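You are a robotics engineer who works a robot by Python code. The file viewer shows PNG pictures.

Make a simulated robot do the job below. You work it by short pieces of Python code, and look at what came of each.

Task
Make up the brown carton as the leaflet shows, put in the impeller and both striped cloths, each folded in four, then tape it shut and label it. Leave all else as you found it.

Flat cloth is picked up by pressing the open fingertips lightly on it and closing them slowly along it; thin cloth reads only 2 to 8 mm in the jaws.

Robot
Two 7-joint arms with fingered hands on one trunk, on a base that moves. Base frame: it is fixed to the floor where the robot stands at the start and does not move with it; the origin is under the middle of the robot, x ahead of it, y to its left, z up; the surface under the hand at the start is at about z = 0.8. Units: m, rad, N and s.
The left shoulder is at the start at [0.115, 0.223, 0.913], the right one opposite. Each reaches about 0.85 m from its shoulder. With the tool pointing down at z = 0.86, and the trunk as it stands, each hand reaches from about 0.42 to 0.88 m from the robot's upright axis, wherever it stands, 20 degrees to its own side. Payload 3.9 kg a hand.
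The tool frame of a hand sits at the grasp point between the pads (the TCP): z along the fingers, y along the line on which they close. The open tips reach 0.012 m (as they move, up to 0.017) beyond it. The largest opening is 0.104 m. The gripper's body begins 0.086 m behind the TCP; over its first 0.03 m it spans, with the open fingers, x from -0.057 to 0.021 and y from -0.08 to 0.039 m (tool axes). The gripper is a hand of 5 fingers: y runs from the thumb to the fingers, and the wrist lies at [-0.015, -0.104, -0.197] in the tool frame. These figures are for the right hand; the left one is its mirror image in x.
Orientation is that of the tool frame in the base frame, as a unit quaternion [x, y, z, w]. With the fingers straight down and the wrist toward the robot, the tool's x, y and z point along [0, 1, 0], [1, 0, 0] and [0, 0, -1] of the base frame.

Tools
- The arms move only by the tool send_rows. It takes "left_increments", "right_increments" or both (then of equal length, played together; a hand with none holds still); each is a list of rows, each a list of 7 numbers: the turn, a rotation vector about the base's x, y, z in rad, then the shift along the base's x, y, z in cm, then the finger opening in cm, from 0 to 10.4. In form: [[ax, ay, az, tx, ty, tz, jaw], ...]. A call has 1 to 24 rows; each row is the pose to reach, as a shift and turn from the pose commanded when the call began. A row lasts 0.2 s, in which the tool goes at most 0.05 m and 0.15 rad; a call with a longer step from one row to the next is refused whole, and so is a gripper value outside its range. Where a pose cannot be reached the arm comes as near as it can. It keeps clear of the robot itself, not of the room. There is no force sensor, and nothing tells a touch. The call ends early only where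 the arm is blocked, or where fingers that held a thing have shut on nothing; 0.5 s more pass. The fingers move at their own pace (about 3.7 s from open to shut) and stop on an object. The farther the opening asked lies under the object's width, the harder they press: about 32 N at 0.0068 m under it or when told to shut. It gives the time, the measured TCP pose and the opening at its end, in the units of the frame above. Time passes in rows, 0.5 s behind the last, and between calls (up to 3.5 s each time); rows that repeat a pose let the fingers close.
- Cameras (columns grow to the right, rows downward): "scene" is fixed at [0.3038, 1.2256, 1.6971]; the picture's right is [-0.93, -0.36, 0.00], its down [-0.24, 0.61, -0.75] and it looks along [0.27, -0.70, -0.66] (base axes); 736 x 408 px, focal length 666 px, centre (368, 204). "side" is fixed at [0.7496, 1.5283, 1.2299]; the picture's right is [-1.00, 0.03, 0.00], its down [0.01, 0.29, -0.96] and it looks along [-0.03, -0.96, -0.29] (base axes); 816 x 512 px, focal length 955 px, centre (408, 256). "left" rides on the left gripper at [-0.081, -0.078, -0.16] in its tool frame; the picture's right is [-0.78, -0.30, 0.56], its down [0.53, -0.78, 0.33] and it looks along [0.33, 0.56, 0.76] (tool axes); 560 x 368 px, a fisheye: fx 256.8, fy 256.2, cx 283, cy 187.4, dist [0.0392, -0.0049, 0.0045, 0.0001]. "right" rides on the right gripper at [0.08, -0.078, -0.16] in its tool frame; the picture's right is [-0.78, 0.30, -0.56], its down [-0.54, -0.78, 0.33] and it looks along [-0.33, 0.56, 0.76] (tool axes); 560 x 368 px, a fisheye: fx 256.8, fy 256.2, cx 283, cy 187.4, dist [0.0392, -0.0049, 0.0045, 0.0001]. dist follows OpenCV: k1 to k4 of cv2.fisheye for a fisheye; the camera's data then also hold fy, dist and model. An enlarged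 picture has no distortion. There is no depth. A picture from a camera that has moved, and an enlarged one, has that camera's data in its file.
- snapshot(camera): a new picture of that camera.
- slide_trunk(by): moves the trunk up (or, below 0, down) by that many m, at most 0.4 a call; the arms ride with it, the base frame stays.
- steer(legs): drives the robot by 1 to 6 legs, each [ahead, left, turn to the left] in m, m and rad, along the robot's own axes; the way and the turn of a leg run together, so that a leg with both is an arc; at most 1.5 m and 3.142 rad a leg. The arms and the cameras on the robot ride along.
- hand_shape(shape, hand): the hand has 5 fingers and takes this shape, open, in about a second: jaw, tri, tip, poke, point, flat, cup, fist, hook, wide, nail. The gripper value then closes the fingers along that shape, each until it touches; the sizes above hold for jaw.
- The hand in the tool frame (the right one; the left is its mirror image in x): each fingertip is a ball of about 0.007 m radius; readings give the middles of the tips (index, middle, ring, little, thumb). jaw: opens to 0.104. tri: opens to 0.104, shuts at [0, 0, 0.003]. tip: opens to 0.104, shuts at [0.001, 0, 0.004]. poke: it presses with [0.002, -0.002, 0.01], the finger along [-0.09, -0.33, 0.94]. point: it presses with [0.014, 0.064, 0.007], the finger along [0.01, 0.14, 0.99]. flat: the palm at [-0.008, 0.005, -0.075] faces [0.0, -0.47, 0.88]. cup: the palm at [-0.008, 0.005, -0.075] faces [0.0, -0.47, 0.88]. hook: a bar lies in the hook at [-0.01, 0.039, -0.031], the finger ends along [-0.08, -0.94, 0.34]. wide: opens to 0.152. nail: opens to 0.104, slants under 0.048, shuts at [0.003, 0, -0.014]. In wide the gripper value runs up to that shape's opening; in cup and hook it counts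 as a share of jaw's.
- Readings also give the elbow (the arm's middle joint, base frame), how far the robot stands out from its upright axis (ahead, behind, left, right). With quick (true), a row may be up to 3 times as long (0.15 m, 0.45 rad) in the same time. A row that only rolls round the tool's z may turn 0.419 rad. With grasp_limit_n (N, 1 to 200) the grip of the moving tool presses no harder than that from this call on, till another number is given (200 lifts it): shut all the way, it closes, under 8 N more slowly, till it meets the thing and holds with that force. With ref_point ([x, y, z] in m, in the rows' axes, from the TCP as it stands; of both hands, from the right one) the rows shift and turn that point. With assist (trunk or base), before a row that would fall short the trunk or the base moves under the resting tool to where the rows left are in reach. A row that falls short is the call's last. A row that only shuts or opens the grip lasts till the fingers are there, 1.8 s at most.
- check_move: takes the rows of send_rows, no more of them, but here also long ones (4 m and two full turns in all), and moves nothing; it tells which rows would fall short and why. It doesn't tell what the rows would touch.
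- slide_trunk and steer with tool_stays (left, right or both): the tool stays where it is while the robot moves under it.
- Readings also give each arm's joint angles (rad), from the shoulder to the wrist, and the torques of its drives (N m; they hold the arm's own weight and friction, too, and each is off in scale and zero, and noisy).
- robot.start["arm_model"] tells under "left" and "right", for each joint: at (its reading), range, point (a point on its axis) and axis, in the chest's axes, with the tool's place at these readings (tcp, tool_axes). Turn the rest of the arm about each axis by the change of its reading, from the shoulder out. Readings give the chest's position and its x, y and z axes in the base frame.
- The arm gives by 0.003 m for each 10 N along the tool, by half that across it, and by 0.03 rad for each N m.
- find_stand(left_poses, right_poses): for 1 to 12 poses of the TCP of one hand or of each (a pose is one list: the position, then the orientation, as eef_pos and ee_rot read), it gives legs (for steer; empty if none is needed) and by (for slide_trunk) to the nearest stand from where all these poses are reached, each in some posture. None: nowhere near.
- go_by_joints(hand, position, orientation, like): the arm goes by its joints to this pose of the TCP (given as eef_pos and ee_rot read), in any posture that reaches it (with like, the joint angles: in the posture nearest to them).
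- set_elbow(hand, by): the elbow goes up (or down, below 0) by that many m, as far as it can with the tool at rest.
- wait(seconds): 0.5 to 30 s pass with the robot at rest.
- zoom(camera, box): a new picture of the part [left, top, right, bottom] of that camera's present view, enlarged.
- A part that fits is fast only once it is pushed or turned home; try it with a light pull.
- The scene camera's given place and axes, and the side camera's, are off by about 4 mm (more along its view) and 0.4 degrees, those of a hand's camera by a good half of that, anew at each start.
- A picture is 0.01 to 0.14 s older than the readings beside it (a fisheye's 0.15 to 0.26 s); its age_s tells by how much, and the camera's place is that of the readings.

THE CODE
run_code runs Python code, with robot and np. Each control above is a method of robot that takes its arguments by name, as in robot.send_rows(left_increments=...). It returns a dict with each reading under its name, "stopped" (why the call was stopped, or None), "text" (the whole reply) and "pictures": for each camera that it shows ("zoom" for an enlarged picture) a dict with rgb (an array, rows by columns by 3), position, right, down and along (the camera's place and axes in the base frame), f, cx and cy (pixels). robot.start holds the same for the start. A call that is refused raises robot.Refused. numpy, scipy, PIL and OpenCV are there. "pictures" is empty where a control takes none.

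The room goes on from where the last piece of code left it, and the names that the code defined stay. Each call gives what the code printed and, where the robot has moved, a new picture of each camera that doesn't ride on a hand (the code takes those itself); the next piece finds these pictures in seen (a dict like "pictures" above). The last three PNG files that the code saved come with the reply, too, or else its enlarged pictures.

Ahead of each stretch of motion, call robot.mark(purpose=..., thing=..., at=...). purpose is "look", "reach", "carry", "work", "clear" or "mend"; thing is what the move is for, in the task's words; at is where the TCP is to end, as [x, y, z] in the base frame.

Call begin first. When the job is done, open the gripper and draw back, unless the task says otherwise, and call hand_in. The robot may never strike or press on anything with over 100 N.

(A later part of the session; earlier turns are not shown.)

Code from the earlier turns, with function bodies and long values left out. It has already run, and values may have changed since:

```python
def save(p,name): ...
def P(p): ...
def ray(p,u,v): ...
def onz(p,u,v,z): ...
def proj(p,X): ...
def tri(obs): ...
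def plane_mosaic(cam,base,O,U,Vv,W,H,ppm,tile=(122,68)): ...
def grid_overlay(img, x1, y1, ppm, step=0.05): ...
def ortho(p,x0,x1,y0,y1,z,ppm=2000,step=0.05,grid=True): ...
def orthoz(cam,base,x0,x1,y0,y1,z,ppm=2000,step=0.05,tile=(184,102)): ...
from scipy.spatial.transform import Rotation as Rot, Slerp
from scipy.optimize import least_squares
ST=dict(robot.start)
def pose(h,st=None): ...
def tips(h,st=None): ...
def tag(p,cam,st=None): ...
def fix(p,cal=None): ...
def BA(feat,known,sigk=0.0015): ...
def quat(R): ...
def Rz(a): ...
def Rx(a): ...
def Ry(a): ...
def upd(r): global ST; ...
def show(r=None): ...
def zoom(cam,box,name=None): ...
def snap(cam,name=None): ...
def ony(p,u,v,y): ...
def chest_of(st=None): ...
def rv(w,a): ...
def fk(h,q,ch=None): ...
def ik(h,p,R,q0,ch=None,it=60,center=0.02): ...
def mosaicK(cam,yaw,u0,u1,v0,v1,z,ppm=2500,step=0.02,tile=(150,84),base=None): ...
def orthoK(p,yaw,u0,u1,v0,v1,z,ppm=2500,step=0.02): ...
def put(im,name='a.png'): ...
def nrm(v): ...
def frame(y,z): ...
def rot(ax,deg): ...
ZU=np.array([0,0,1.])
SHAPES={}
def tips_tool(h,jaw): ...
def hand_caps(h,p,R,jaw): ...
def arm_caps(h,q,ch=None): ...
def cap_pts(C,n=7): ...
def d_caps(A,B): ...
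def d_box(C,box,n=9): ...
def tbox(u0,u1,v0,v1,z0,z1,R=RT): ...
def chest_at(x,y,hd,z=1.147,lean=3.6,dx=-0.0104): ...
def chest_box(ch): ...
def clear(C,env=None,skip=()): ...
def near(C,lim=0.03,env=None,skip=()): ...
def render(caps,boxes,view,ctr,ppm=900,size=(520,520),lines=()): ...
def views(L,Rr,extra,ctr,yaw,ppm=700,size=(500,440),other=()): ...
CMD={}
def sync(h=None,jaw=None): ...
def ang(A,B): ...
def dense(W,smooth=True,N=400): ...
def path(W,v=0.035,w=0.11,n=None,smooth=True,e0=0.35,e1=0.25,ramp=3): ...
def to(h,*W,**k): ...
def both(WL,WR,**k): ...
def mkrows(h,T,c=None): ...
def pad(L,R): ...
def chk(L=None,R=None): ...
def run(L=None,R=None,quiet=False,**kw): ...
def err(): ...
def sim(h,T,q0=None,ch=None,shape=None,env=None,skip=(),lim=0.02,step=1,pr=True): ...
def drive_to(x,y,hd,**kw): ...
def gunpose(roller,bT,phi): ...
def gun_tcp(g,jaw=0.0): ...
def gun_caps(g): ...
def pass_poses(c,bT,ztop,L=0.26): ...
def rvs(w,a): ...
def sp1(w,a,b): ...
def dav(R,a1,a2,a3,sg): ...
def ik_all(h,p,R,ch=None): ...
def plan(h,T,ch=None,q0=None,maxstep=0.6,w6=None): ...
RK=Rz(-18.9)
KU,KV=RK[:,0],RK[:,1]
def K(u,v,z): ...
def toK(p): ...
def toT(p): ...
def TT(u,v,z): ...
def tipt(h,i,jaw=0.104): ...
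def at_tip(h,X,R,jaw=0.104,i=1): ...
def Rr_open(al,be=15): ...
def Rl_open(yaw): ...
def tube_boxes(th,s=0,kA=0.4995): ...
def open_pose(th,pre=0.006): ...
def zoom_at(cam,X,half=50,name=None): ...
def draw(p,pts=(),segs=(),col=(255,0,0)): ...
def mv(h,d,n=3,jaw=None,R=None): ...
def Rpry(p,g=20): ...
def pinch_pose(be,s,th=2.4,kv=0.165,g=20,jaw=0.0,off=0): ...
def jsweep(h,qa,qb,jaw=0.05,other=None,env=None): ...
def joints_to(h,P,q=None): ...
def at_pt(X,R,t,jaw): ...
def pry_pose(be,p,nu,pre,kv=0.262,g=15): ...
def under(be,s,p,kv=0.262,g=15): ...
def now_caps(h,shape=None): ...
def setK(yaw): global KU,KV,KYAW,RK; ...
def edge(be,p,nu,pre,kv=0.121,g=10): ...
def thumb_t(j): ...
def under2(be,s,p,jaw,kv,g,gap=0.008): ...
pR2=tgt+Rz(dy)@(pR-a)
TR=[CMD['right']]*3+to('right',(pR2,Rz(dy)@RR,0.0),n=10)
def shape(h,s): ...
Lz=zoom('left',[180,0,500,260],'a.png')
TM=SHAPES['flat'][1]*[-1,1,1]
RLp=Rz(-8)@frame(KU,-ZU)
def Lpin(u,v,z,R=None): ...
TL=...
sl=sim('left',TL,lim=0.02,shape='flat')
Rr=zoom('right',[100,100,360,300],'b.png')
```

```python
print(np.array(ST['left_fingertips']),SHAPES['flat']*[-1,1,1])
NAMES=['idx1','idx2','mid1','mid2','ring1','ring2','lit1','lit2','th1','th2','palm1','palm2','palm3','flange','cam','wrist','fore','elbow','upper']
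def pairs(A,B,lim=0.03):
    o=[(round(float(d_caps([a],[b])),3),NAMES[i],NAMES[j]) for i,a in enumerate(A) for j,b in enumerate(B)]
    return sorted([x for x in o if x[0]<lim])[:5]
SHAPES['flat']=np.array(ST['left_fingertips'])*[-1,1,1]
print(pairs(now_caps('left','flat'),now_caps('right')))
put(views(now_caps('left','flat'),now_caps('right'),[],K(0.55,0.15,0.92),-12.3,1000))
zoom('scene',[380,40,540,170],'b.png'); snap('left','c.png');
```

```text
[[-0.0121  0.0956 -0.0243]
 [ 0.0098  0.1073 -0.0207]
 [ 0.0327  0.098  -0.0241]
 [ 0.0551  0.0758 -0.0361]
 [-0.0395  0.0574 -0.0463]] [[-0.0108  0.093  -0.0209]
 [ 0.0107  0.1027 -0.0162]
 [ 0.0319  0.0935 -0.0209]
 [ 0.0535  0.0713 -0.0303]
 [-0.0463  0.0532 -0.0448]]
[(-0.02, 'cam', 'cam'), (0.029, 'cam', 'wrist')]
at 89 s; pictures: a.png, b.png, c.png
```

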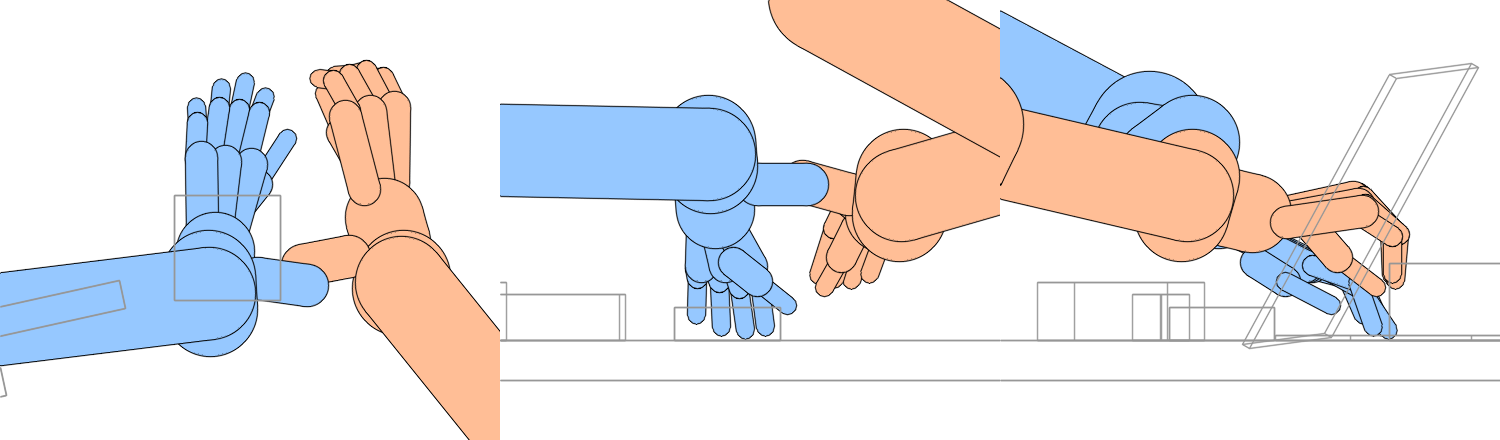

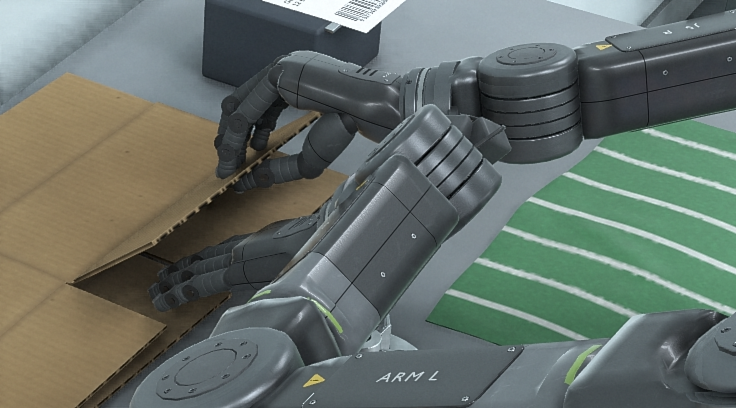

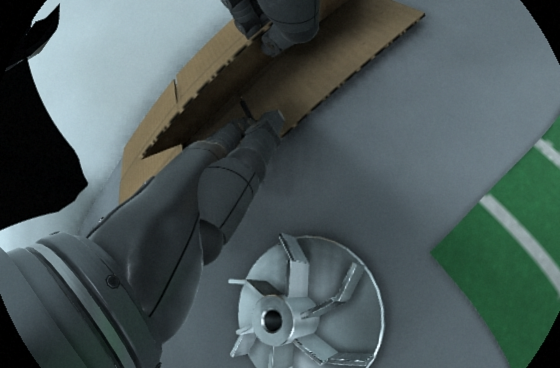

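```python
TM=SHAPES['flat'][1]*[-1,1,1]
pR0,RR0,_=CMD['right']; print(toK(pR0))
def arcR(th,dv=0.0,du=0.0,dz=0.0,R=None):
    t=np.radians(th); k=toK(pR0); return (K(k[0]+du,k[1]+0.178*(np.cos(np.radians(5))-np.cos(t))+dv,0.845+0.178*np.sin(t)+dz),RR0 if R is None else R,0.0)
pL,RL_,_=CMD['left']
TL=[(pL-0.002*ZU,RL_,0.104),(pL-0.004*ZU,RL_,0.104),(pL-0.006*ZU,RL_,0.104)]
TR=[arcR(t) for t in(5.2,5.5,6,7.5,10,13,16,19,21,22)]
robot.mark(purpose='work',thing='brown carton',at=[float(x) for x in TR[-1][0]])
run(TL,TR); print(toK(tips('left')))
Sd=zoom('side',[320,130,500,290],'a.png'); snap('left','b.png');
```

```text
[0.6822 0.0743 0.8611]
left p [0.6028 0.0316 0.7851] err mm [ 1.1 -1.7  3.3] deg [-0.5 -1.3 -0.1] w 0.096 q [1.131, 0.014, -1.511, 1.487, 0.407, -1.449, 1.41]
right p [ 0.6852 -0.0611  0.9111] err mm [ 0.2 -0.4 -0.6] deg [-0.3 -0.3  0.3] w 0.0044 q [0.929, 0.986, -1.173, 1.916, -0.061, -0.579, 1.588]
[[0.6746 0.134  0.8117]
 [0.6898 0.1559 0.8086]
 [0.6832 0.178  0.8116]
 [0.6641 0.2033 0.823 ]
 [0.6324 0.1123 0.8328]]
at 91 s; pictures: scene, side, a.png, b.png
```

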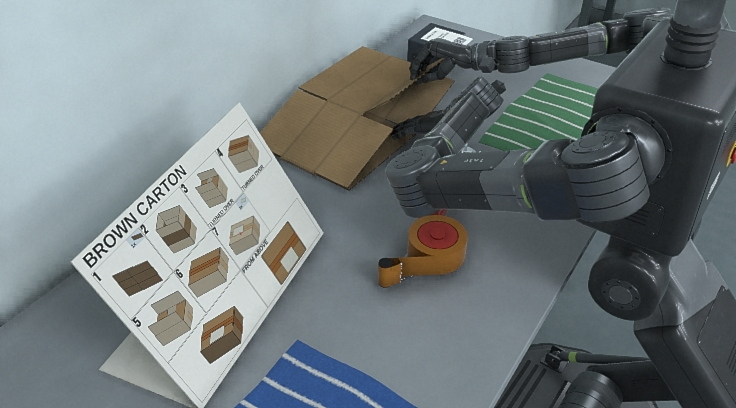

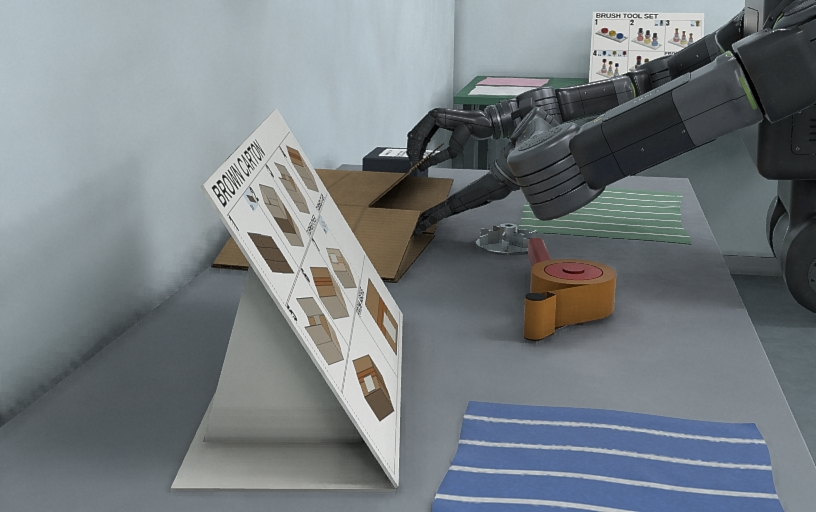

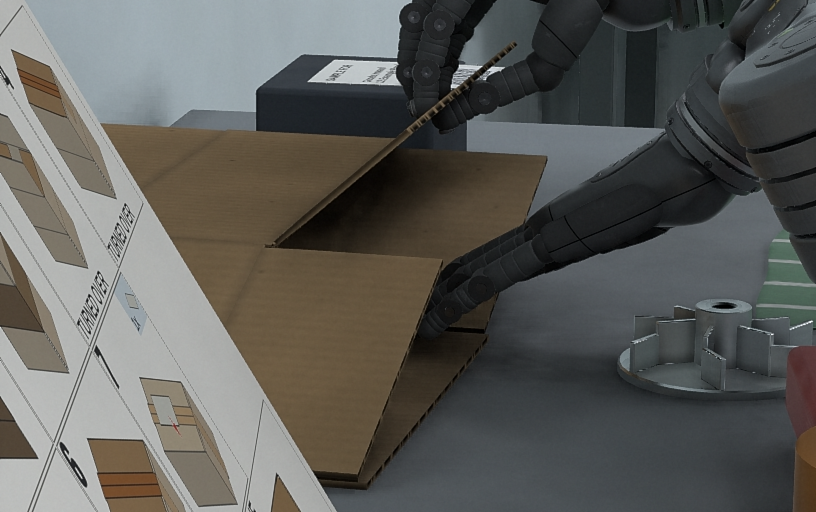

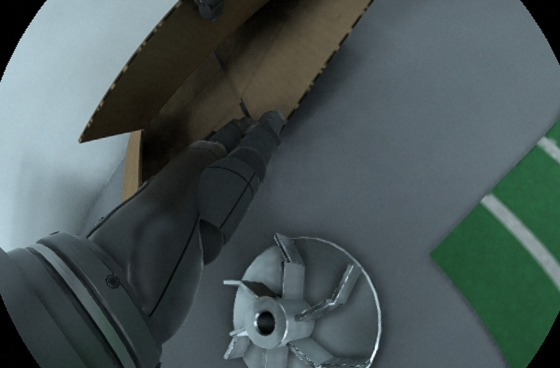

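```python
def tube_boxes(th,vA=0.397,u0=0.6385,flapcut=True):
    a=np.radians(th); A=np.array([vA,0.8015]);B=A-[0.26,0];d=0.179*np.array([-np.cos(a),np.sin(a)]);out=[]
    for i,(P,Q) in enumerate(((A,B),(B,B+d),(B+d,A+d),(A+d,A))):
        y=K(0,*(Q-P)); ua=u0+(0.09 if i==2 else 0.003*(i%2)); ub=u0+0.288
        out.append((K((ua+ub)/2,*((P+Q)/2)),frame(y,KU),np.array([0.0015,np.linalg.norm(Q-P)/2,(ub-ua)/2])))
    return out
RLq=Rz(-45)@frame(KU,-ZU)
L1=CMD['left']; Lq=Lpin(0.668,0.265,0.8015,RLq)
ths=[25,30,36,42,47,50,52,54,56,58,60,62,64,66,70,76,83,90,97,103,108,111,112]
TR=[arcR(t) for t in ths]
TL=[L1]*4+path([L1,(L1[0]+0.022*ZU-0.004*KU+0.004*KV,L1[1],0.104),(Lq[0]+0.028*ZU-0.015*KV,Rz(-40)@frame(KU,-ZU),0.104),Lq],n=11,e0=0.5,e1=0.4)
TL,TR=pad(TL,TR)
sl=sim('left',TL,lim=0.015,shape='flat');sr=sim('right',TR)
for i in range(0,len(ths),2):
    tb=tube_boxes(ths[i]); print(ths[i],[round(d_box(sl[i][1],b),3) for b in tb[1:]],pairs(sl[i][1],sr[i][1],0.04)[:2])
```

```text
left n 23 ikerr 0.0001 margin 0.42 q [ 0.92  0.62 -1.2   1.82  0.77 -1.02  0.4 ] {'table': (-0.006, 14), 'imp': (0.008, 0)}
right n 23 ikerr 0.0000 margin 0.48 q [ 1.01  0.28 -1.02  1.89 -0.01 -1.22  1.22] {}
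25 [np.float64(-0.006), np.float64(0.062), np.float64(0.027)] [(0.015, 'cam', 'wrist'), (0.017, 'wrist', 'cam')]
36 [np.float64(-0.006), np.float64(0.077), np.float64(0.056)] [(0.018, 'wrist', 'cam'), (0.019, 'cam', 'wrist')]
47 [np.float64(0.003), np.float64(0.087), np.float64(0.079)] [(0.016, 'wrist', 'cam'), (0.019, 'cam', 'wrist')]
52 [np.float64(0.016), np.float64(0.087), np.float64(0.076)] [(0.024, 'wrist', 'cam'), (0.027, 'cam', 'wrist')]
56 [np.float64(0.046), np.float64(0.088), np.float64(0.049)] []
60 [np.float64(0.083), np.float64(0.09), np.float64(0.018)] []
64 [np.float64(0.109), np.float64(0.095), np.float64(-0.0)] []
70 [np.float64(0.112), np.float64(0.122), np.float64(0.008)] []
83 [np.float64(0.112), np.float64(0.131), np.float64(0.022)] []
97 [np.float64(0.11), np.float64(0.131), np.float64(0.037)] []
108 [np.float64(0.103), np.float64(0.124), np.float64(0.048)] []
112 [np.float64(0.096), np.float64(0.12), np.float64(0.052)] []
at 91 s; pictures: none, as the robot has not moved
```

```python
Lq=Lpin(0.666,0.25,0.8015,RLq)
ths=[25,30,36,42,47,51,54,57,60,62,64,66,68,70,73,78,84,91,98,104,109,112,113]
TR=[arcR(t) for t in ths]
TL=[L1]*3+path([L1,(L1[0]+0.022*ZU-0.004*KU+0.004*KV,L1[1],0.104),(Lq[0]+0.028*ZU-0.015*KV,Rz(-40)@frame(KU,-ZU),0.104),Lq],n=11,e0=0.5,e1=0.4)
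TL,TR=pad(TL,TR)
sl=sim('left',TL,lim=0.015,shape='flat');sr=sim('right',TR)
d1=min(d_box(sl[i][1],tube_boxes(ths[i])[3]) for i in range(len(ths))); d2=min(d_caps(a[1],b[1]) for a,b in zip(sl,sr)); print(d1,d2); assert d1>0.005 and d2>0.01
robot.mark(purpose='work',thing='brown carton',at=[float(x) for x in TR[-1][0]])
run(TL,TR); print(toK(tips('left')))
Sd=zoom('side',[280,60,520,300],'a.png'); Lz=snap('left','b.png');
```

```text
left n 23 ikerr 0.0001 margin 0.42 q [ 0.93  0.58 -1.21  1.81  0.75 -1.04  0.43] {'table': (-0.006, 13), 'imp': (0.008, 0)}
right n 23 ikerr 0.0000 margin 0.48 q [ 1.01  0.27 -1.02  1.88 -0.01 -1.22  1.23] {}
0.01435834061778321 0.01219435842244718
left p [0.6392 0.1883 0.7868] err mm [1.4 0.9 6. ] deg [-1.2 -1.1  0.3] w 0.096 q [1.19, 0.634, -1.539, 1.827, 0.77, -0.869, 0.66]
right p [0.73   0.172  1.0227] err mm [-5.   3.5 13.9] deg [-0.5 -1.8  0.3] w 0.0056 q [1.257, 0.377, -1.297, 1.915, 0.045, -1.225, 1.511]
[[0.6433 0.2447 0.8137]
 [0.6664 0.2549 0.8089]
 [0.6747 0.2747 0.8126]
 [0.6762 0.3066 0.8253]
 [0.5953 0.2525 0.8352]]
at 97 s; pictures: scene, side, a.png, b.png
```

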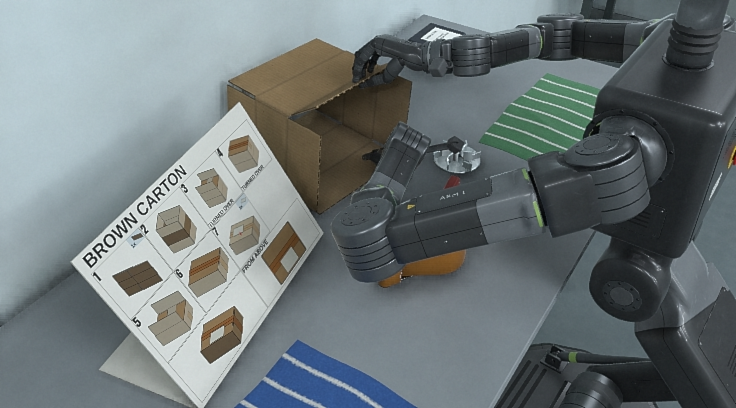

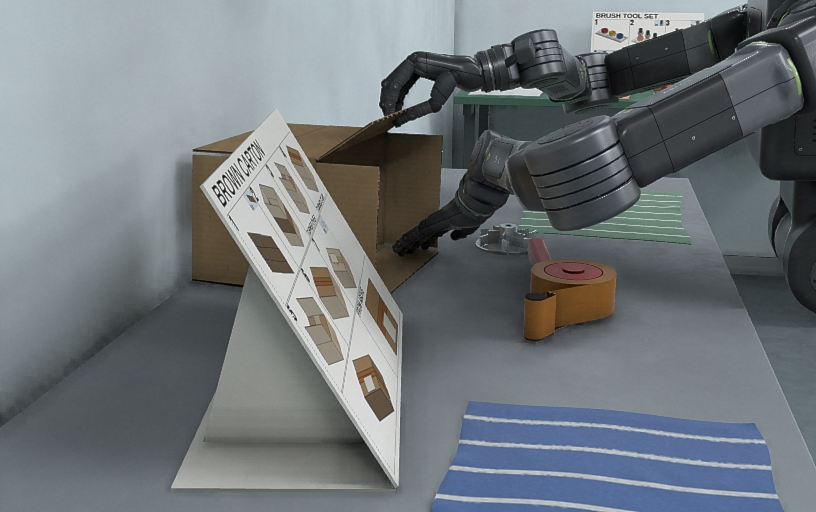

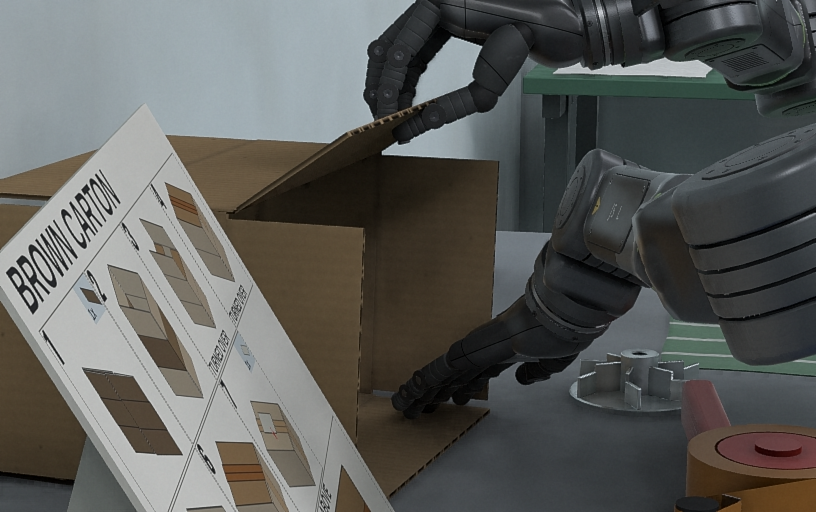

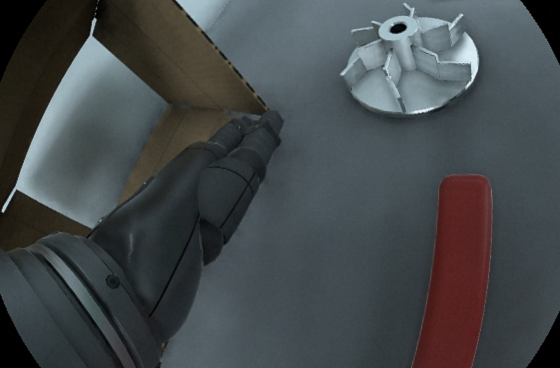

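```python
Sc=zoom('scene',[200,20,440,220],'a.png'); Sd=zoom('side',[170,90,470,310],'b.png'); Rr=snap('right','c.png')
print(ST['right_joint torques'],ST['left_joint torques'],ST['chest position'])
```

```text
[7.97, 1.42, 1.79, -2.87, 1.34, -0.7, 0.14] [9.43, -1.49, 3.75, 3.29, 0.8, -0.16, -0.14] [0.1611, 0.2754, 1.1474]
at 97 s; pictures: a.png, b.png, c.png
```

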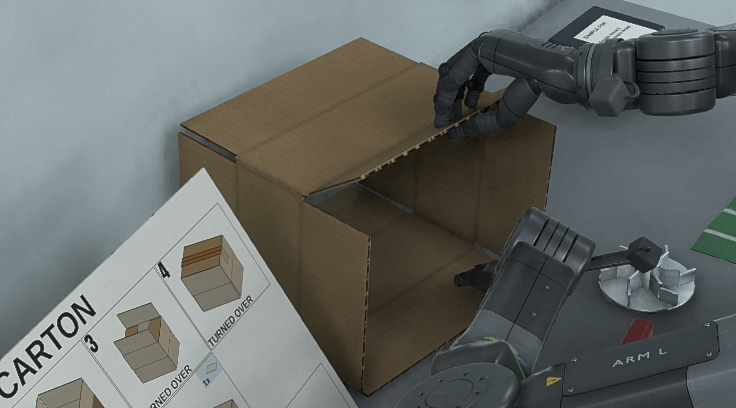

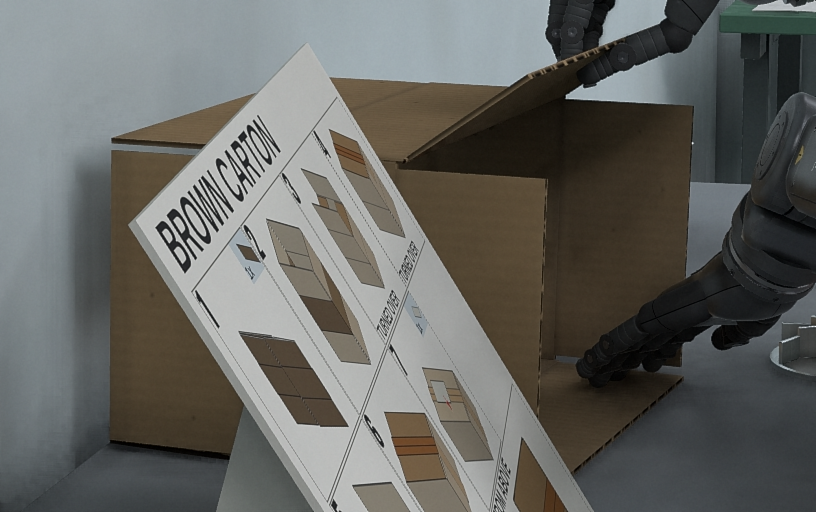

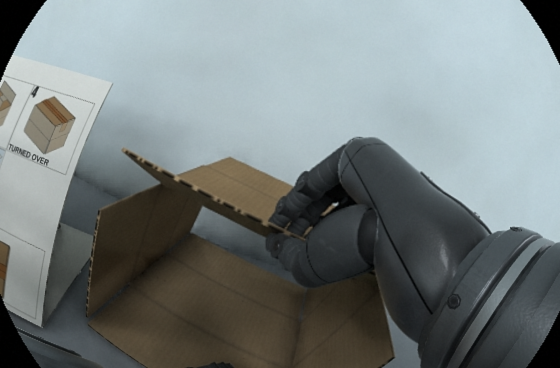

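```python
for n,o in dict(Lnear_top=[(Sc,371,235),(Sd,546,178),(Rr,100,209)],Lnear_bot=[(Sc,364,394),(Rr,87,316)],Lfar_top=[(Sc,179,133),(Sd,111,151)],Rnear_top=[(Sc,555,126),(Sd,693,106)],Rnear_bot=[(Sd,681,366),(Rr,394,359)],flapL=[(Sc,360,177),(Sd,529,73),(Rr,123,150)],hingeL=[(Sc,304,196),(Sd,403,162)],topfarL=[(Sc,180,124),(Sd,112,139)],Rhinge_bot=[(Sc,474,246),(Sd,556,357)]).items():
    X,e=tri(o); print(n,toK(X),e)
print(toK(onz(Sc,364,394,0.803)),toK(onz(Sd,683,377,0.803)),toK(tips('right')))
```

```text
Lnear_top [0.6669 0.4681 0.9822] [0.001, 0.001, 0.0017]
Lnear_bot [0.6686 0.4924 0.8074] [0.0007, 0.0007]
Lfar_top [0.9403 0.4261 0.9796] [0.0006, 0.0006]
Rnear_top [0.6258 0.2084 0.9807] [0.0006, 0.0006]
Rnear_bot [0.6938 0.0707 0.8045] [0.0596, 0.0596]
flapL [0.6785 0.4617 1.037 ] [0.0017, 0.0023, 0.0033]
hingeL [0.7538 0.4552 0.9863] [0.0007, 0.0007]
topfarL [0.9421 0.4206 0.9862] [0.0001, 0.0001]
Rhinge_bot [0.7149 0.2242 0.8071] [0.001, 0.001]
[0.6709 0.4888 0.803 ] [0.6254 0.2397 0.803 ] [[0.6791 0.33   1.0252]
 [0.6859 0.3129 1.0227]
 [0.6861 0.2974 1.0172]
 [0.6793 0.2787 1.0231]
 [0.6692 0.3259 1.0165]]
at 97 s; pictures: none, as the robot has not moved
```

```python
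pR,RR,_=CMD['right']; pRm,_=pose('right'); pL,RL_,_=CMD['left']
r1=np.array([pRm[0],pRm[1],1.025])
d1=-0.06*KV-0.005*KU
r2=r1+d1; r3=r1-0.135*KV-0.012*KU-0.004*ZU
TR=to('right',(r1,RR,0),n=3,e1=0.8)+path([(r1,RR,0),(r2,Rz(3)@RR,0),(r3,Rz(9)@RR,0)],n=15)
l1=pL+0.004*ZU
UL=(K(0.50,0.36,0.93),Rz(-30)@frame(KU,-ZU),0.104)
TL=to('left',(l1,RL_,.104),n=3,e1=0.8)+[(l1+(t[0]-r1)*[1,1,0],RL_,.104) for t in TR[3:9]]
l2=TL[-1][0]
TL+=path([TL[-1],(l2-0.012*KV+0.02*ZU-0.012*KU,RL_,.104),(l2-0.05*KU+0.06*ZU+0.04*KV,RL_,.104),UL],n=9,e0=0.8)
TL,TR=pad(TL,TR)
sl=sim('left',TL,lim=0.015,shape='flat');sr=sim('right',TR)
d2=[round(float(d_caps(a[1],b[1])),3) for a,b in zip(sl,sr)]; print(d2); assert min(d2)>0.008
robot.mark(purpose='mend',thing='brown carton',at=[float(x) for x in TR[-1][0]])
run(TL,TR)
Sc=zoom('scene',[220,10,460,210],'a.png'); Sd=zoom('side',[200,90,500,310],'b.png'); Rr=snap('right','c.png')
```

```text
left n 18 ikerr 0.0000 margin 0.18 q [ 1.41  0.78 -1.4   2.33  0.9  -1.37  1.09] {'table': (-0.005, 0), 'imp': (0.004, 8)}
right n 18 ikerr 0.0000 margin 0.47 q [ 0.98  0.76 -0.9   2.04  0.42 -0.85  1.07] {}
[0.079, 0.083, 0.088, 0.089, 0.089, 0.09, 0.091, 0.091, 0.092, 0.075, 0.073, 0.09, 0.11, 0.113, 0.118, 0.128, 0.134, 0.136]
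left p [0.5659 0.2457 0.93  ] err mm [0.7 0.5 0. ] deg [-0.2  0.1 -0.2] w 0.0 q [1.372, 0.782, -1.361, 2.349, 0.89, -1.395, 1.077]
right p [0.6901 0.0435 1.0211] err mm [0.6 0.8 0.1] deg [-0.  -0.1 -0.2] w 0.0044 q [1.244, 0.864, -1.232, 2.065, 0.328, -0.787, 1.367]
at 101 s; pictures: scene, side, a.png, b.png, c.png
```

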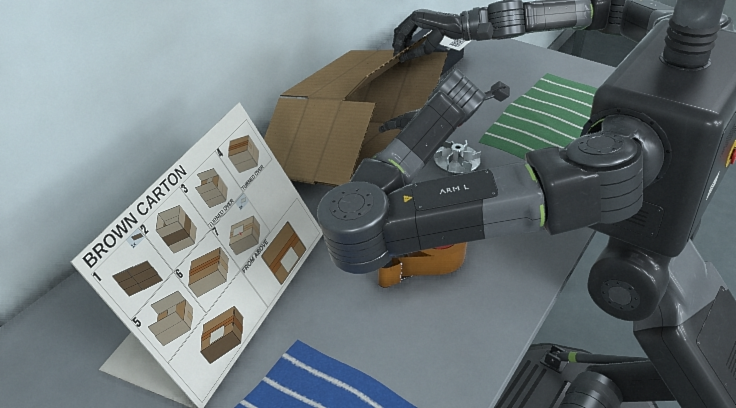

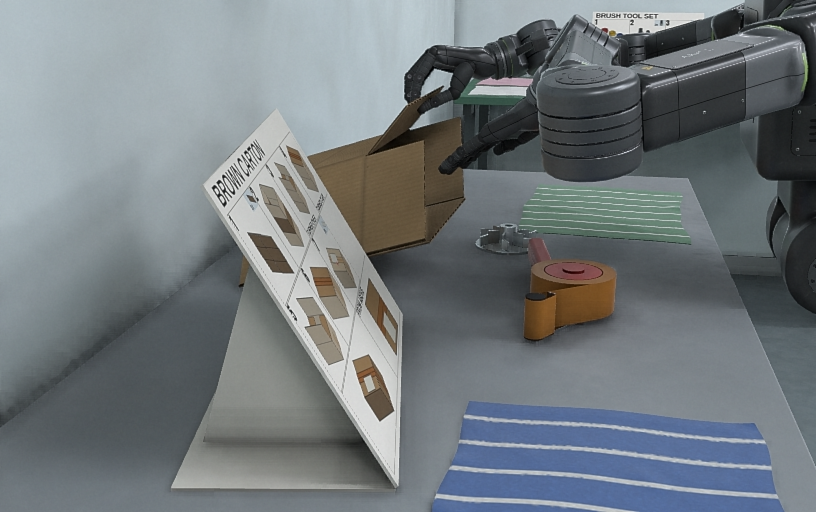

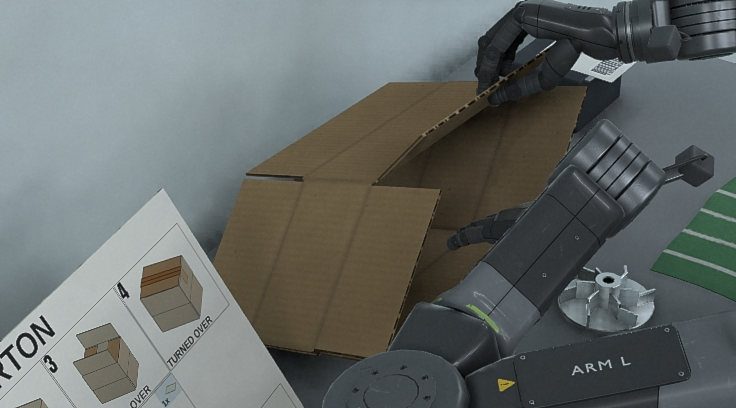

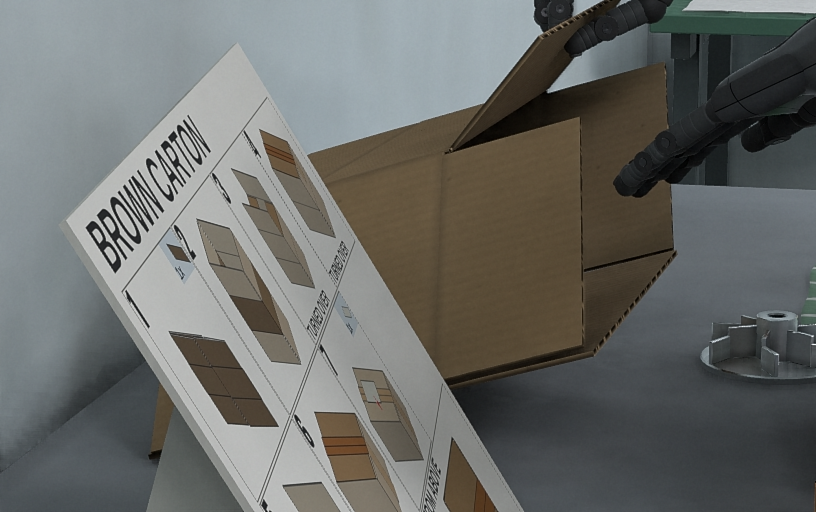

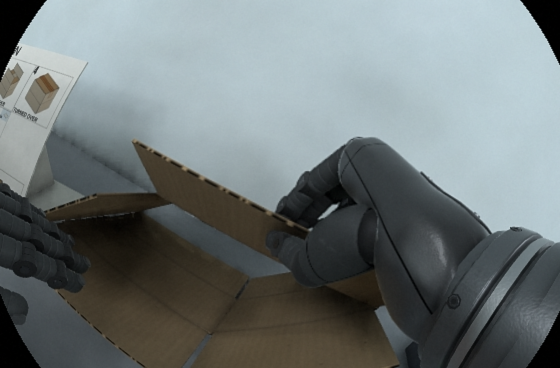

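```python
G={}
for n,o in dict(Lnear_top=[(Sc,441,190),(Sd,580,118)],Lnear_bot=[(Sd,584,345),(Rr,47,222)],Rnear_top=[(Sc,586,86),(Sd,665,65)],hingeL=[(Sc,373,184),(Sd,447,152),(Rr,166,203)],flapL=[(Sc,422,135),(Sd,540,34),(Rr,133,140)],botR=[(Sd,676,251),(Rr,194,363)]).items():
    X,e=tri(o); G[n]=X; print(n,toK(X),e)
a=nrm(G['Lnear_top']-G['Lnear_bot']); b=nrm(G['Rnear_top']-G['Lnear_top']); print('theta',np.degrees(np.arccos(a@b)),toK(a),toK(b),toK(nrm(G['hingeL']-G['Lnear_top'])))
print(toK(pose('right')[0]),toK(pose('right')[1].T),ST['left_fingertips'])
```

```text
Lnear_top [0.6327 0.3354 0.9942] [0.0002, 0.0002]
Lnear_bot [0.6259 0.4367 0.8895] [0.0163, 0.0163]
Rnear_top [0.6176 0.07   0.9881] [0.0017, 0.0017]
hingeL [0.7204 0.3185 0.9625] [0.0039, 0.0045, 0.0047]
flapL [0.6584 0.3276 1.0411] [0.0013, 0.0019, 0.0029]
botR [0.5991 0.2067 0.8886] [0.0115, 0.0115]
theta 47.62518168152218 [ 0.0465 -0.6945  0.7179] [-0.0567 -0.9981 -0.0232] [ 0.9253 -0.1779 -0.3348]
[0.665  0.1895 1.0211] [[-0.3106  0.9096  0.276 ]
 [ 0.8025  0.0953  0.589 ]
 [ 0.5095  0.4044 -0.7595]] [[-0.0122, 0.096, -0.0249], [0.0109, 0.106, -0.0191], [0.0322, 0.0983, -0.0243], [0.0551, 0.0758, -0.0361], [-0.0402, 0.0567, -0.047]]
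at 101 s; pictures: none, as the robot has not moved
```

```python
LL,WW=0.2606,0.1805
def tube_pt(th,panel,end,frac,s,be=0.0):
    # panel: 'bot'(A->B),'right'(B->C),'top'(C->D),'left'(D->A); end -1 near,+1 far; frac 0/1 corner; s distance along flap; be outward bend
    a=np.radians(th); A=np.zeros(2);B=np.array([-LL,0]);d=WW*np.array([-np.cos(a),np.sin(a)])
    P,Q=dict(bot=(A,B),right=(B,B+d),top=(B+d,d),left=(d,A))[panel]; e=nrm(Q-P); n=np.array([-e[1],e[0]])
    ins=0.0025 if panel in('bot','top') else 0.004; Ln=np.linalg.norm(Q-P); h=0.051 if panel in('bot','top') else 0.048
    q=P+e*(ins+frac*(Ln-2*ins))+n*s*np.sin(np.radians(be))
    return np.array([end*(h+s*np.cos(np.radians(be))),q[0],q[1]])
def fit_tube(obs,x0,R0):
    def res(x):
        R=Rot.from_rotvec(x[3:6]).as_matrix()@R0; r=[]
        for p,u,v,pan,end,fr,s in obs:
            X=x[:3]+R@tube_pt(x[6],pan,end,fr,s,x[7] if (pan,end)==('top',-1) else 0)
            r+=list((proj(p,X)-[u,v])*np.linalg.norm(X-p['position'])/p['f']*1000)
        return np.r_[r,(x[7]-x0[7])*0.01]
    s=least_squares(res,x0,loss='soft_l1'); print('res mm',np.round(np.hypot(s.fun[:-1:2],s.fun[1:-1:2]),1))
    R=Rot.from_rotvec(s.x[3:6]).as_matrix()@R0
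    print('A',toK(s.x[:3]),'theta %.1f beta %.1f'%(s.x[6],s.x[7]),'ypr',Rot.from_matrix(RK.T@R).as_euler('ZYX',degrees=True).round(1))
    return s.x[:3],R,s.x[6],s.x[7]
f=0.091
obs=[(Sc,422,135,'top',-1,1,f),(Sc,373,184,'top',-1,1,0),(Sc,441,190,'left',-1,0,f),(Sc,586,86,'right',-1,1,f),(Sc,247,174,'top',1,1,f),(Sc,390,83,'top',1,0,f),
(Sd,580,118,'left',-1,0,f),(Sd,584,345,'left',-1,1,f),(Sd,665,65,'right',-1,1,f),(Sd,673,247,'right',-1,0,f),(Sd,676,251,'bot',-1,1,f),(Sd,593,353,'bot',-1,0,f),(Sd,150,457,'bot',1,0,f),(Sd,540,34,'top',-1,1,f),(Rr,133,140,'top',-1,1,f)]
tA,tR,tth,tbe=fit_tube(obs,np.r_[K(0.75,0.43,0.83),0,0,0,55,38],RK)
q=tR.T@(pose('right')[0]-tA); D_=tube_pt(tth,'top',-1,1,0); print('pinch rel hinge-left',q-D_)
print([toK(tA+tR@tube_pt(tth,'bot',e,fr,f)) for e in(-1,1) for fr in(0,1)])
```

```text
res mm [1.3 4.3 0.9 0.3 2.5 0.9 0.7 1.2 4.3 0.2 0.6 1.9 1.3 2.4 2.8]
A [0.7378 0.4656 0.8446] theta 40.2 beta 33.4 ypr [-3.3 17.6  0.5]
pinch rel hinge-left [-0.0564 -0.1382  0.0369]
[array([0.6026, 0.471 , 0.8876]), array([0.587 , 0.2159, 0.8855]), array([0.8728, 0.4552, 0.8016]), array([0.8572, 0.2001, 0.7995])]
at 101 s; pictures: none, as the robot has not moved
```

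```python
pR,RR,_=CMD['right']; RR2=Rz(3)@RR
def topR(th,vA,dz=0,u=0.645):
    t=np.radians(th); return (K(u,vA-0.1425-0.178*np.cos(t),0.803+0.178*np.sin(t)+0.037+dz),RR2,0.0)
RLb=Rz(-60)@rot(KV,-15)@frame(KU,-ZU)
def blk(vA,th,z=0.809): return Lpin(0.688,vA+np.interp(th,[40,90,120,140],[0.008,0.010,0.020,0.031]),z,RLb)
TR=to('right',(K(0.655,0.12,0.995),Rz(1.5)@RR,0),topR(41,0.33),n=12)
b0=blk(0.345,40)
TL=to('left',(b0[0]+0.09*ZU+0.02*KV-0.05*KU,Rz(15)@RLb,0.104),(b0[0]+0.03*ZU+0.01*KV,RLb,0.104),b0,n=14)
TL,TR=pad(TL,TR)
sl=sim('left',TL,lim=0.025,shape='flat');sr=sim('right',TR); print(min(d_caps(a[1],b[1]) for a,b in zip(sl,sr)))
ths=[43,48,55,63,71,79,87,95,103,111,118,125,131,136,139,140]
vAs=np.interp(ths,[43,55,140],[0.33,0.318,0.24])
TL2=[blk(v,t) for v,t in zip(vAs,ths)]; TR2=[topR(t,v,np.interp(t,[90,130],[0,-0.006])) for v,t in zip(vAs,ths)]
sl2=sim('left',TL2,sl[-1][0],lim=0.025,shape='flat');sr2=sim('right',TR2,sr[-1][0]); print(min(d_caps(a[1],b[1]) for a,b in zip(sl2,sr2)))
print([round(float(d_box(a[1],tube_boxes(t,v,0.61)[3])),3) for a,v,t in zip(sl2,vAs,ths)])
print([round(float(d_box(a[1][8:],tube_boxes(t,v,0.61)[3])),3) for a,v,t in zip(sl2,vAs,ths)])
put(views(sl2[-1][1],sr2[-1][1],tube_boxes(140,0.24,0.61),K(0.6,0.3,0.95),-12.3))
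```

```text
left n 14 ikerr 0.0001 margin 0.17 q [ 0.76  0.83 -1.01  1.58  1.54 -0.63 -0.66] {'table': (0.002, 13), 'leaflet': (0.019, 13)}
right n 14 ikerr 0.0000 margin 0.45 q [ 0.87  1.19 -0.99  1.96  0.61 -0.28  0.98] {}
0.14393906109551227
left n 16 ikerr 0.0000 margin 0.92 q [ 0.69  0.6  -0.87  1.58  1.18 -0.75 -0.44] {'table': (0.002, 0), 'gunroll': (0.023, 13)}
right n 16 ikerr 0.0000 margin 0.41 q [ 0.76  0.63 -0.88  2.04  0.21 -0.8   1.04] {}
0.0948093048759418
[0.002, 0.002, 0.002, 0.002, 0.002, 0.002, 0.001, 0.002, 0.003, 0.004, 0.004, 0.002, -0.003, -0.007, -0.01, -0.01]
[0.027, 0.027, 0.027, 0.028, 0.027, 0.026, 0.024, 0.023, 0.022, 0.021, 0.019, 0.017, 0.015, 0.012, 0.011, 0.01]
at 101 s; pictures: a.png
```

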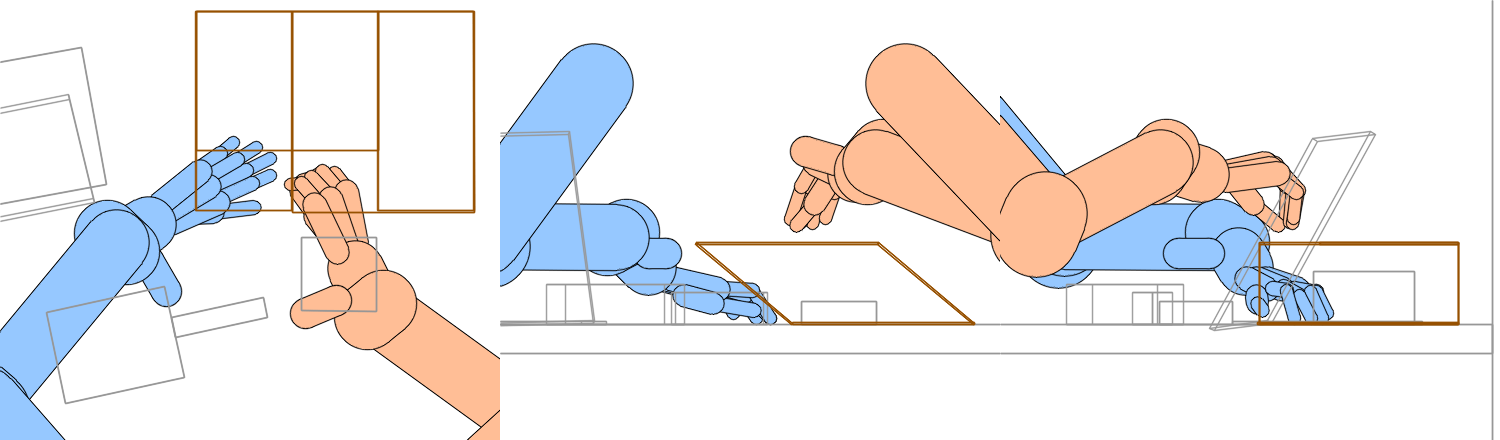

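```python
robot.mark(purpose='carry',thing='brown carton',at=[float(x) for x in TR[-1][0]])
run(TL,TR)
def tube_segs(A,R,th,be=0):
    S=[]
    for pan in('bot','right','top','left'):
        for e in(-1,1):
            b=be if (pan,e)==('top',-1) else 0
            c=[A+R@tube_pt(th,pan,e,fr,s,b) for fr,s in((0,0),(0,f),(1,f),(1,0))]; S+=[(c[i],c[(i+1)%4]) for i in range(4)]
    return S
Sc=zoom('scene',[240,10,500,210]); Lz=snap('left')
S_=tube_segs(K(0.752,0.33,0.8),RK,41,33)
put(draw(Sc,[],S_)); put(draw(Lz,list(tips('left')),S_),'b.png')
```

```text
left p [0.7084 0.2893 0.7609] err mm [ 0.2  0.3 -0.3] deg [ 0.1  0.3 -0.3] w 0.096 q [1.126, 0.906, -1.55, 1.58, 1.841, -0.375, -0.73]
right p [ 0.6417 -0.0851  0.9568] err mm [0.2 0.4 0. ] deg [ 0.3 -0.   0.3] w 0.0036 q [1.065, 1.227, -1.237, 1.962, 0.38, -0.236, 1.272]
at 104 s; pictures: scene, side, a.png, b.png
```

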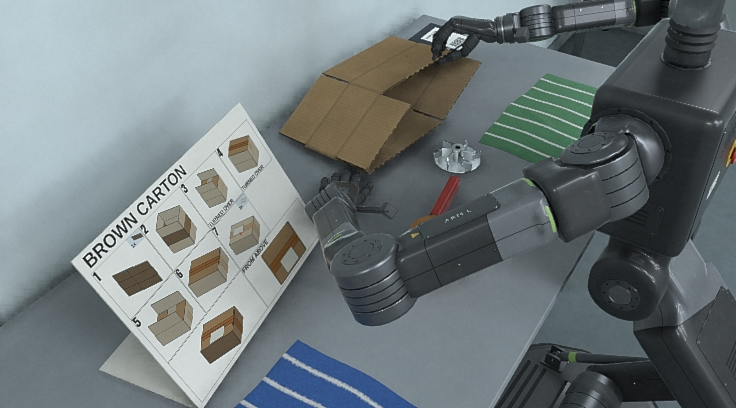

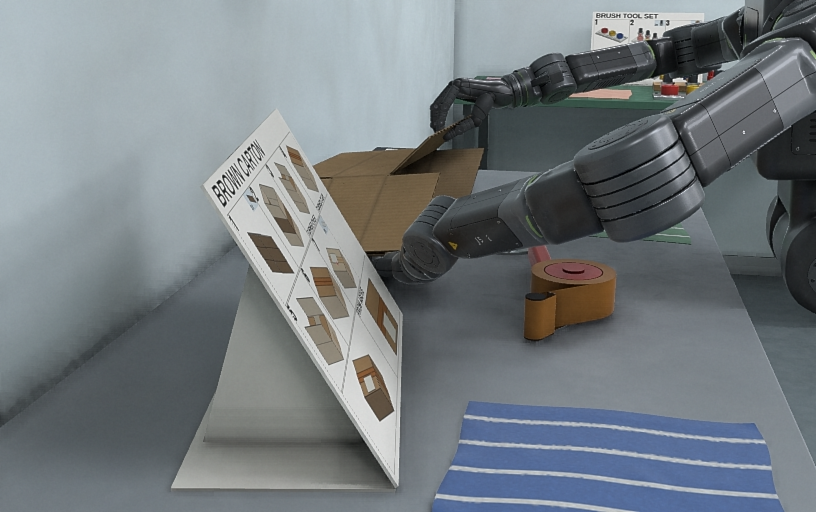

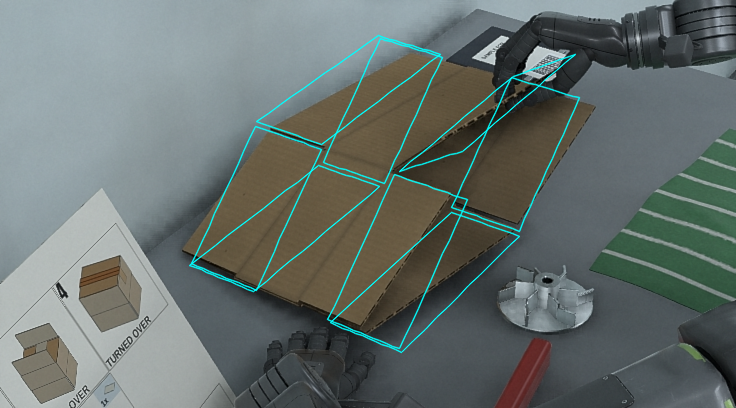

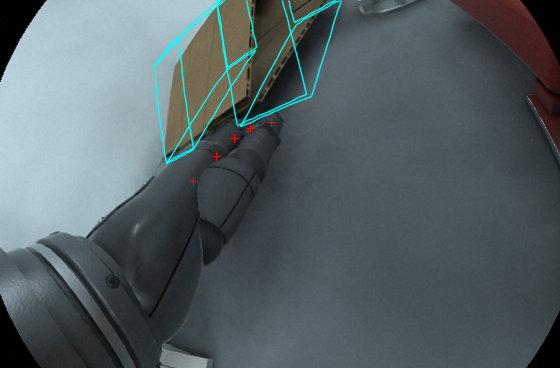

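```python
Sd=zoom('side',[290,110,530,290],'b.png'); put(Sc['rgb']); Lz=zoom('left',[130,0,350,200],'c.png')
```

```text
at 104 s; pictures: b.png, a.png, c.png
```

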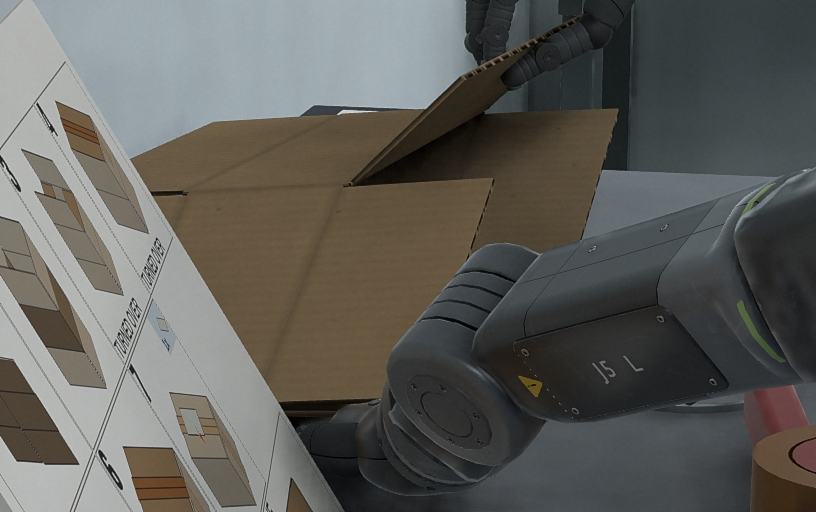

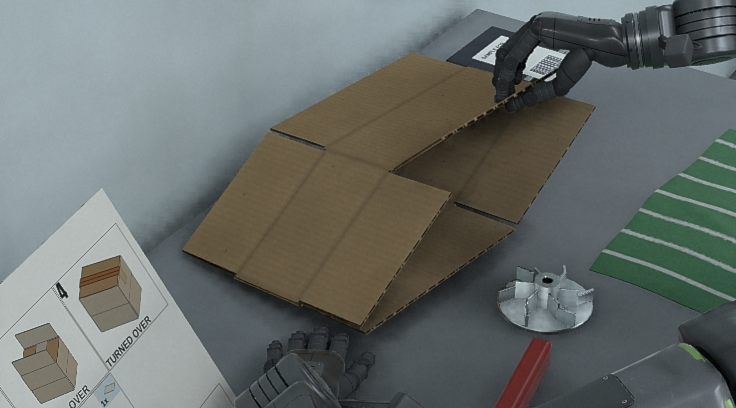

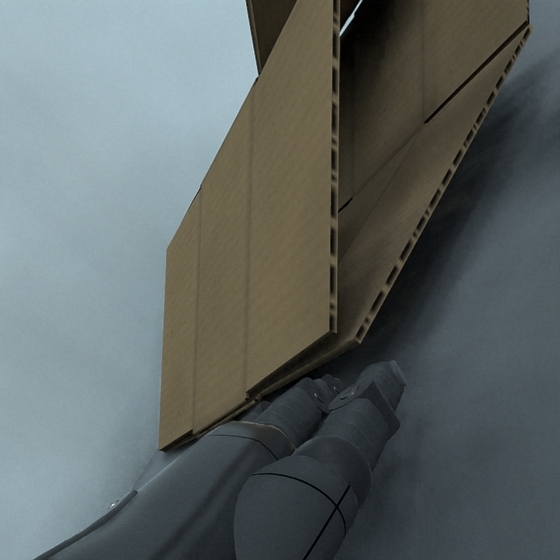

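```python
obs=[(Sc,451,193,'left',-1,0,f),(Sc,361,328,'left',-1,1,f),(Sc,182,250,'left',1,1,f),(Sc,596,106,'right',-1,1,f),(Sc,518,222,'right',-1,0,f),(Sc,271,129,'top',1,1,f),(Sc,411,53,'top',1,0,f),(Sc,514,231,'bot',-1,1,f),
(Sd,493,179,'left',-1,0,f),(Sd,618,109,'right',-1,1,f),(Sd,213,122,'top',1,0,f),(Sd,459,78,'top',-1,1,f),(Sd,346,186,'top',-1,1,0),(Lz,330,331,'left',-1,1,f),(Lz,360,344,'bot',-1,0,f),(Lz,160,449,'left',1,1,f),(Lz,531,29,'bot',-1,1,f)]
tA,tR,tth,tbe=fit_tube(obs,np.r_[K(0.75,0.33,0.81),0,0,0,38,33],RK)
q=tR.T@(pose('right')[0]-tA); D_=tube_pt(tth,'top',-1,1,0); print('pinch rel hinge-left',q-D_)
print([toK(tA+tR@tube_pt(tth,'bot',e,fr,f)) for e in(-1,1) for fr in(0,1)],toK(tips('left')))
```

```text
res mm [2.1 1.3 2.5 2.3 3.2 3.6 0.6 3.1 2.  1.7 1.3 0.3 2.  3.4 9.1 1.4 4.8]
A [0.7797 0.3339 0.8161] theta 30.4 beta 37.8 ypr [-8.8  6.3  0.6]
pinch rel hinge-left [-0.0542 -0.138   0.0418]
[array([0.6398, 0.3529, 0.8316]), array([0.6006, 0.1004, 0.8288]), array([0.9188, 0.31  , 0.8005]), array([0.8797, 0.0574, 0.7978])] [[0.6638 0.3534 0.8091]
 [0.6883 0.3544 0.8068]
 [0.7026 0.3739 0.8087]
 [0.7103 0.4053 0.8149]
 [0.617  0.3767 0.8211]]
at 104 s; pictures: none, as the robot has not moved
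```

```python
pre=to('right',topR(31,0.33,0.002),n=4,e1=0.6)
ths=[33,37,43,50,58,66,74,82,90,98,106,113,120,126,131,136,139,140]
vAs=np.interp(ths,[33,43,140],[0.328,0.321,0.24])
TL=[CMD['left']]*2+to('left',blk(0.331,40),n=2)+[blk(v,t) for v,t in zip(vAs,ths)]; TR=pre+[topR(t,v,np.interp(t,[90,130],[0,-0.004])) for v,t in zip(vAs,ths)]
robot.mark(purpose='work',thing='brown carton',at=[float(x) for x in TR[-1][0]])
run(TL,TR)
Sc=zoom('scene',[220,30,480,230],'a.png'); Rr=snap('right','b.png')
```

```text
STOPPED stopped in row 20 (right hand): the arm was blocked; the commanded pose is now the measured one
time_s: 108.4
left_eef_pos: [0.6838, 0.2193, 0.7521]
left_ee_rot: [0.964, 0.177, 0.012, 0.195]
left_width: 0.096
left_shape: flat
left_fingertips: [[-0.011, 0.0956, -0.0245], [0.0108, 0.1059, -0.0195], [0.0329, 0.0969, -0.0239], [0.0551, 0.0758, -0.0361], [-0.0402, 0.0567, -0.047]]
left_joint angles: [1.176, 0.791, -1.73, 1.613, 1.609, -0.086, -0.377]
left_joint torques: [16.17, -2.18, 8.79, 3.07, 0.28, 1.33, -0.01]
left_elbow: [0.53, 0.632, 1.034]
right_eef_pos: [0.6802, 0.0571, 1.0149]
right_ee_rot: [0.62, 0.675, 0.366, 0.158]
right_width: 0.0064
right_shape: jaw
right_fingertips: [[0.0063, 
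left p [0.6838 0.2193 0.7521] err mm [-6.9 10.4 -9.1] deg [-7.9  0.1  2.8] w 0.096 q [1.176, 0.791, -1.73, 1.613, 1.609, -0.086, -0.377]
right p [0.6802 0.0571 1.0149] err mm [  0.2 -34.   64.5] deg [-0.8 -7.7 -1. ] w 0.0064 q [1.115, 0.871, -1.197, 2.117, 0.059, -0.723, 1.456]
Traceback (most recent call last):
  File "code64", line 7, in <module>
    run(TL,TR)
    ~~~^^^^^^^
RuntimeError: stopped
at 108 s; pictures: scene, side
```

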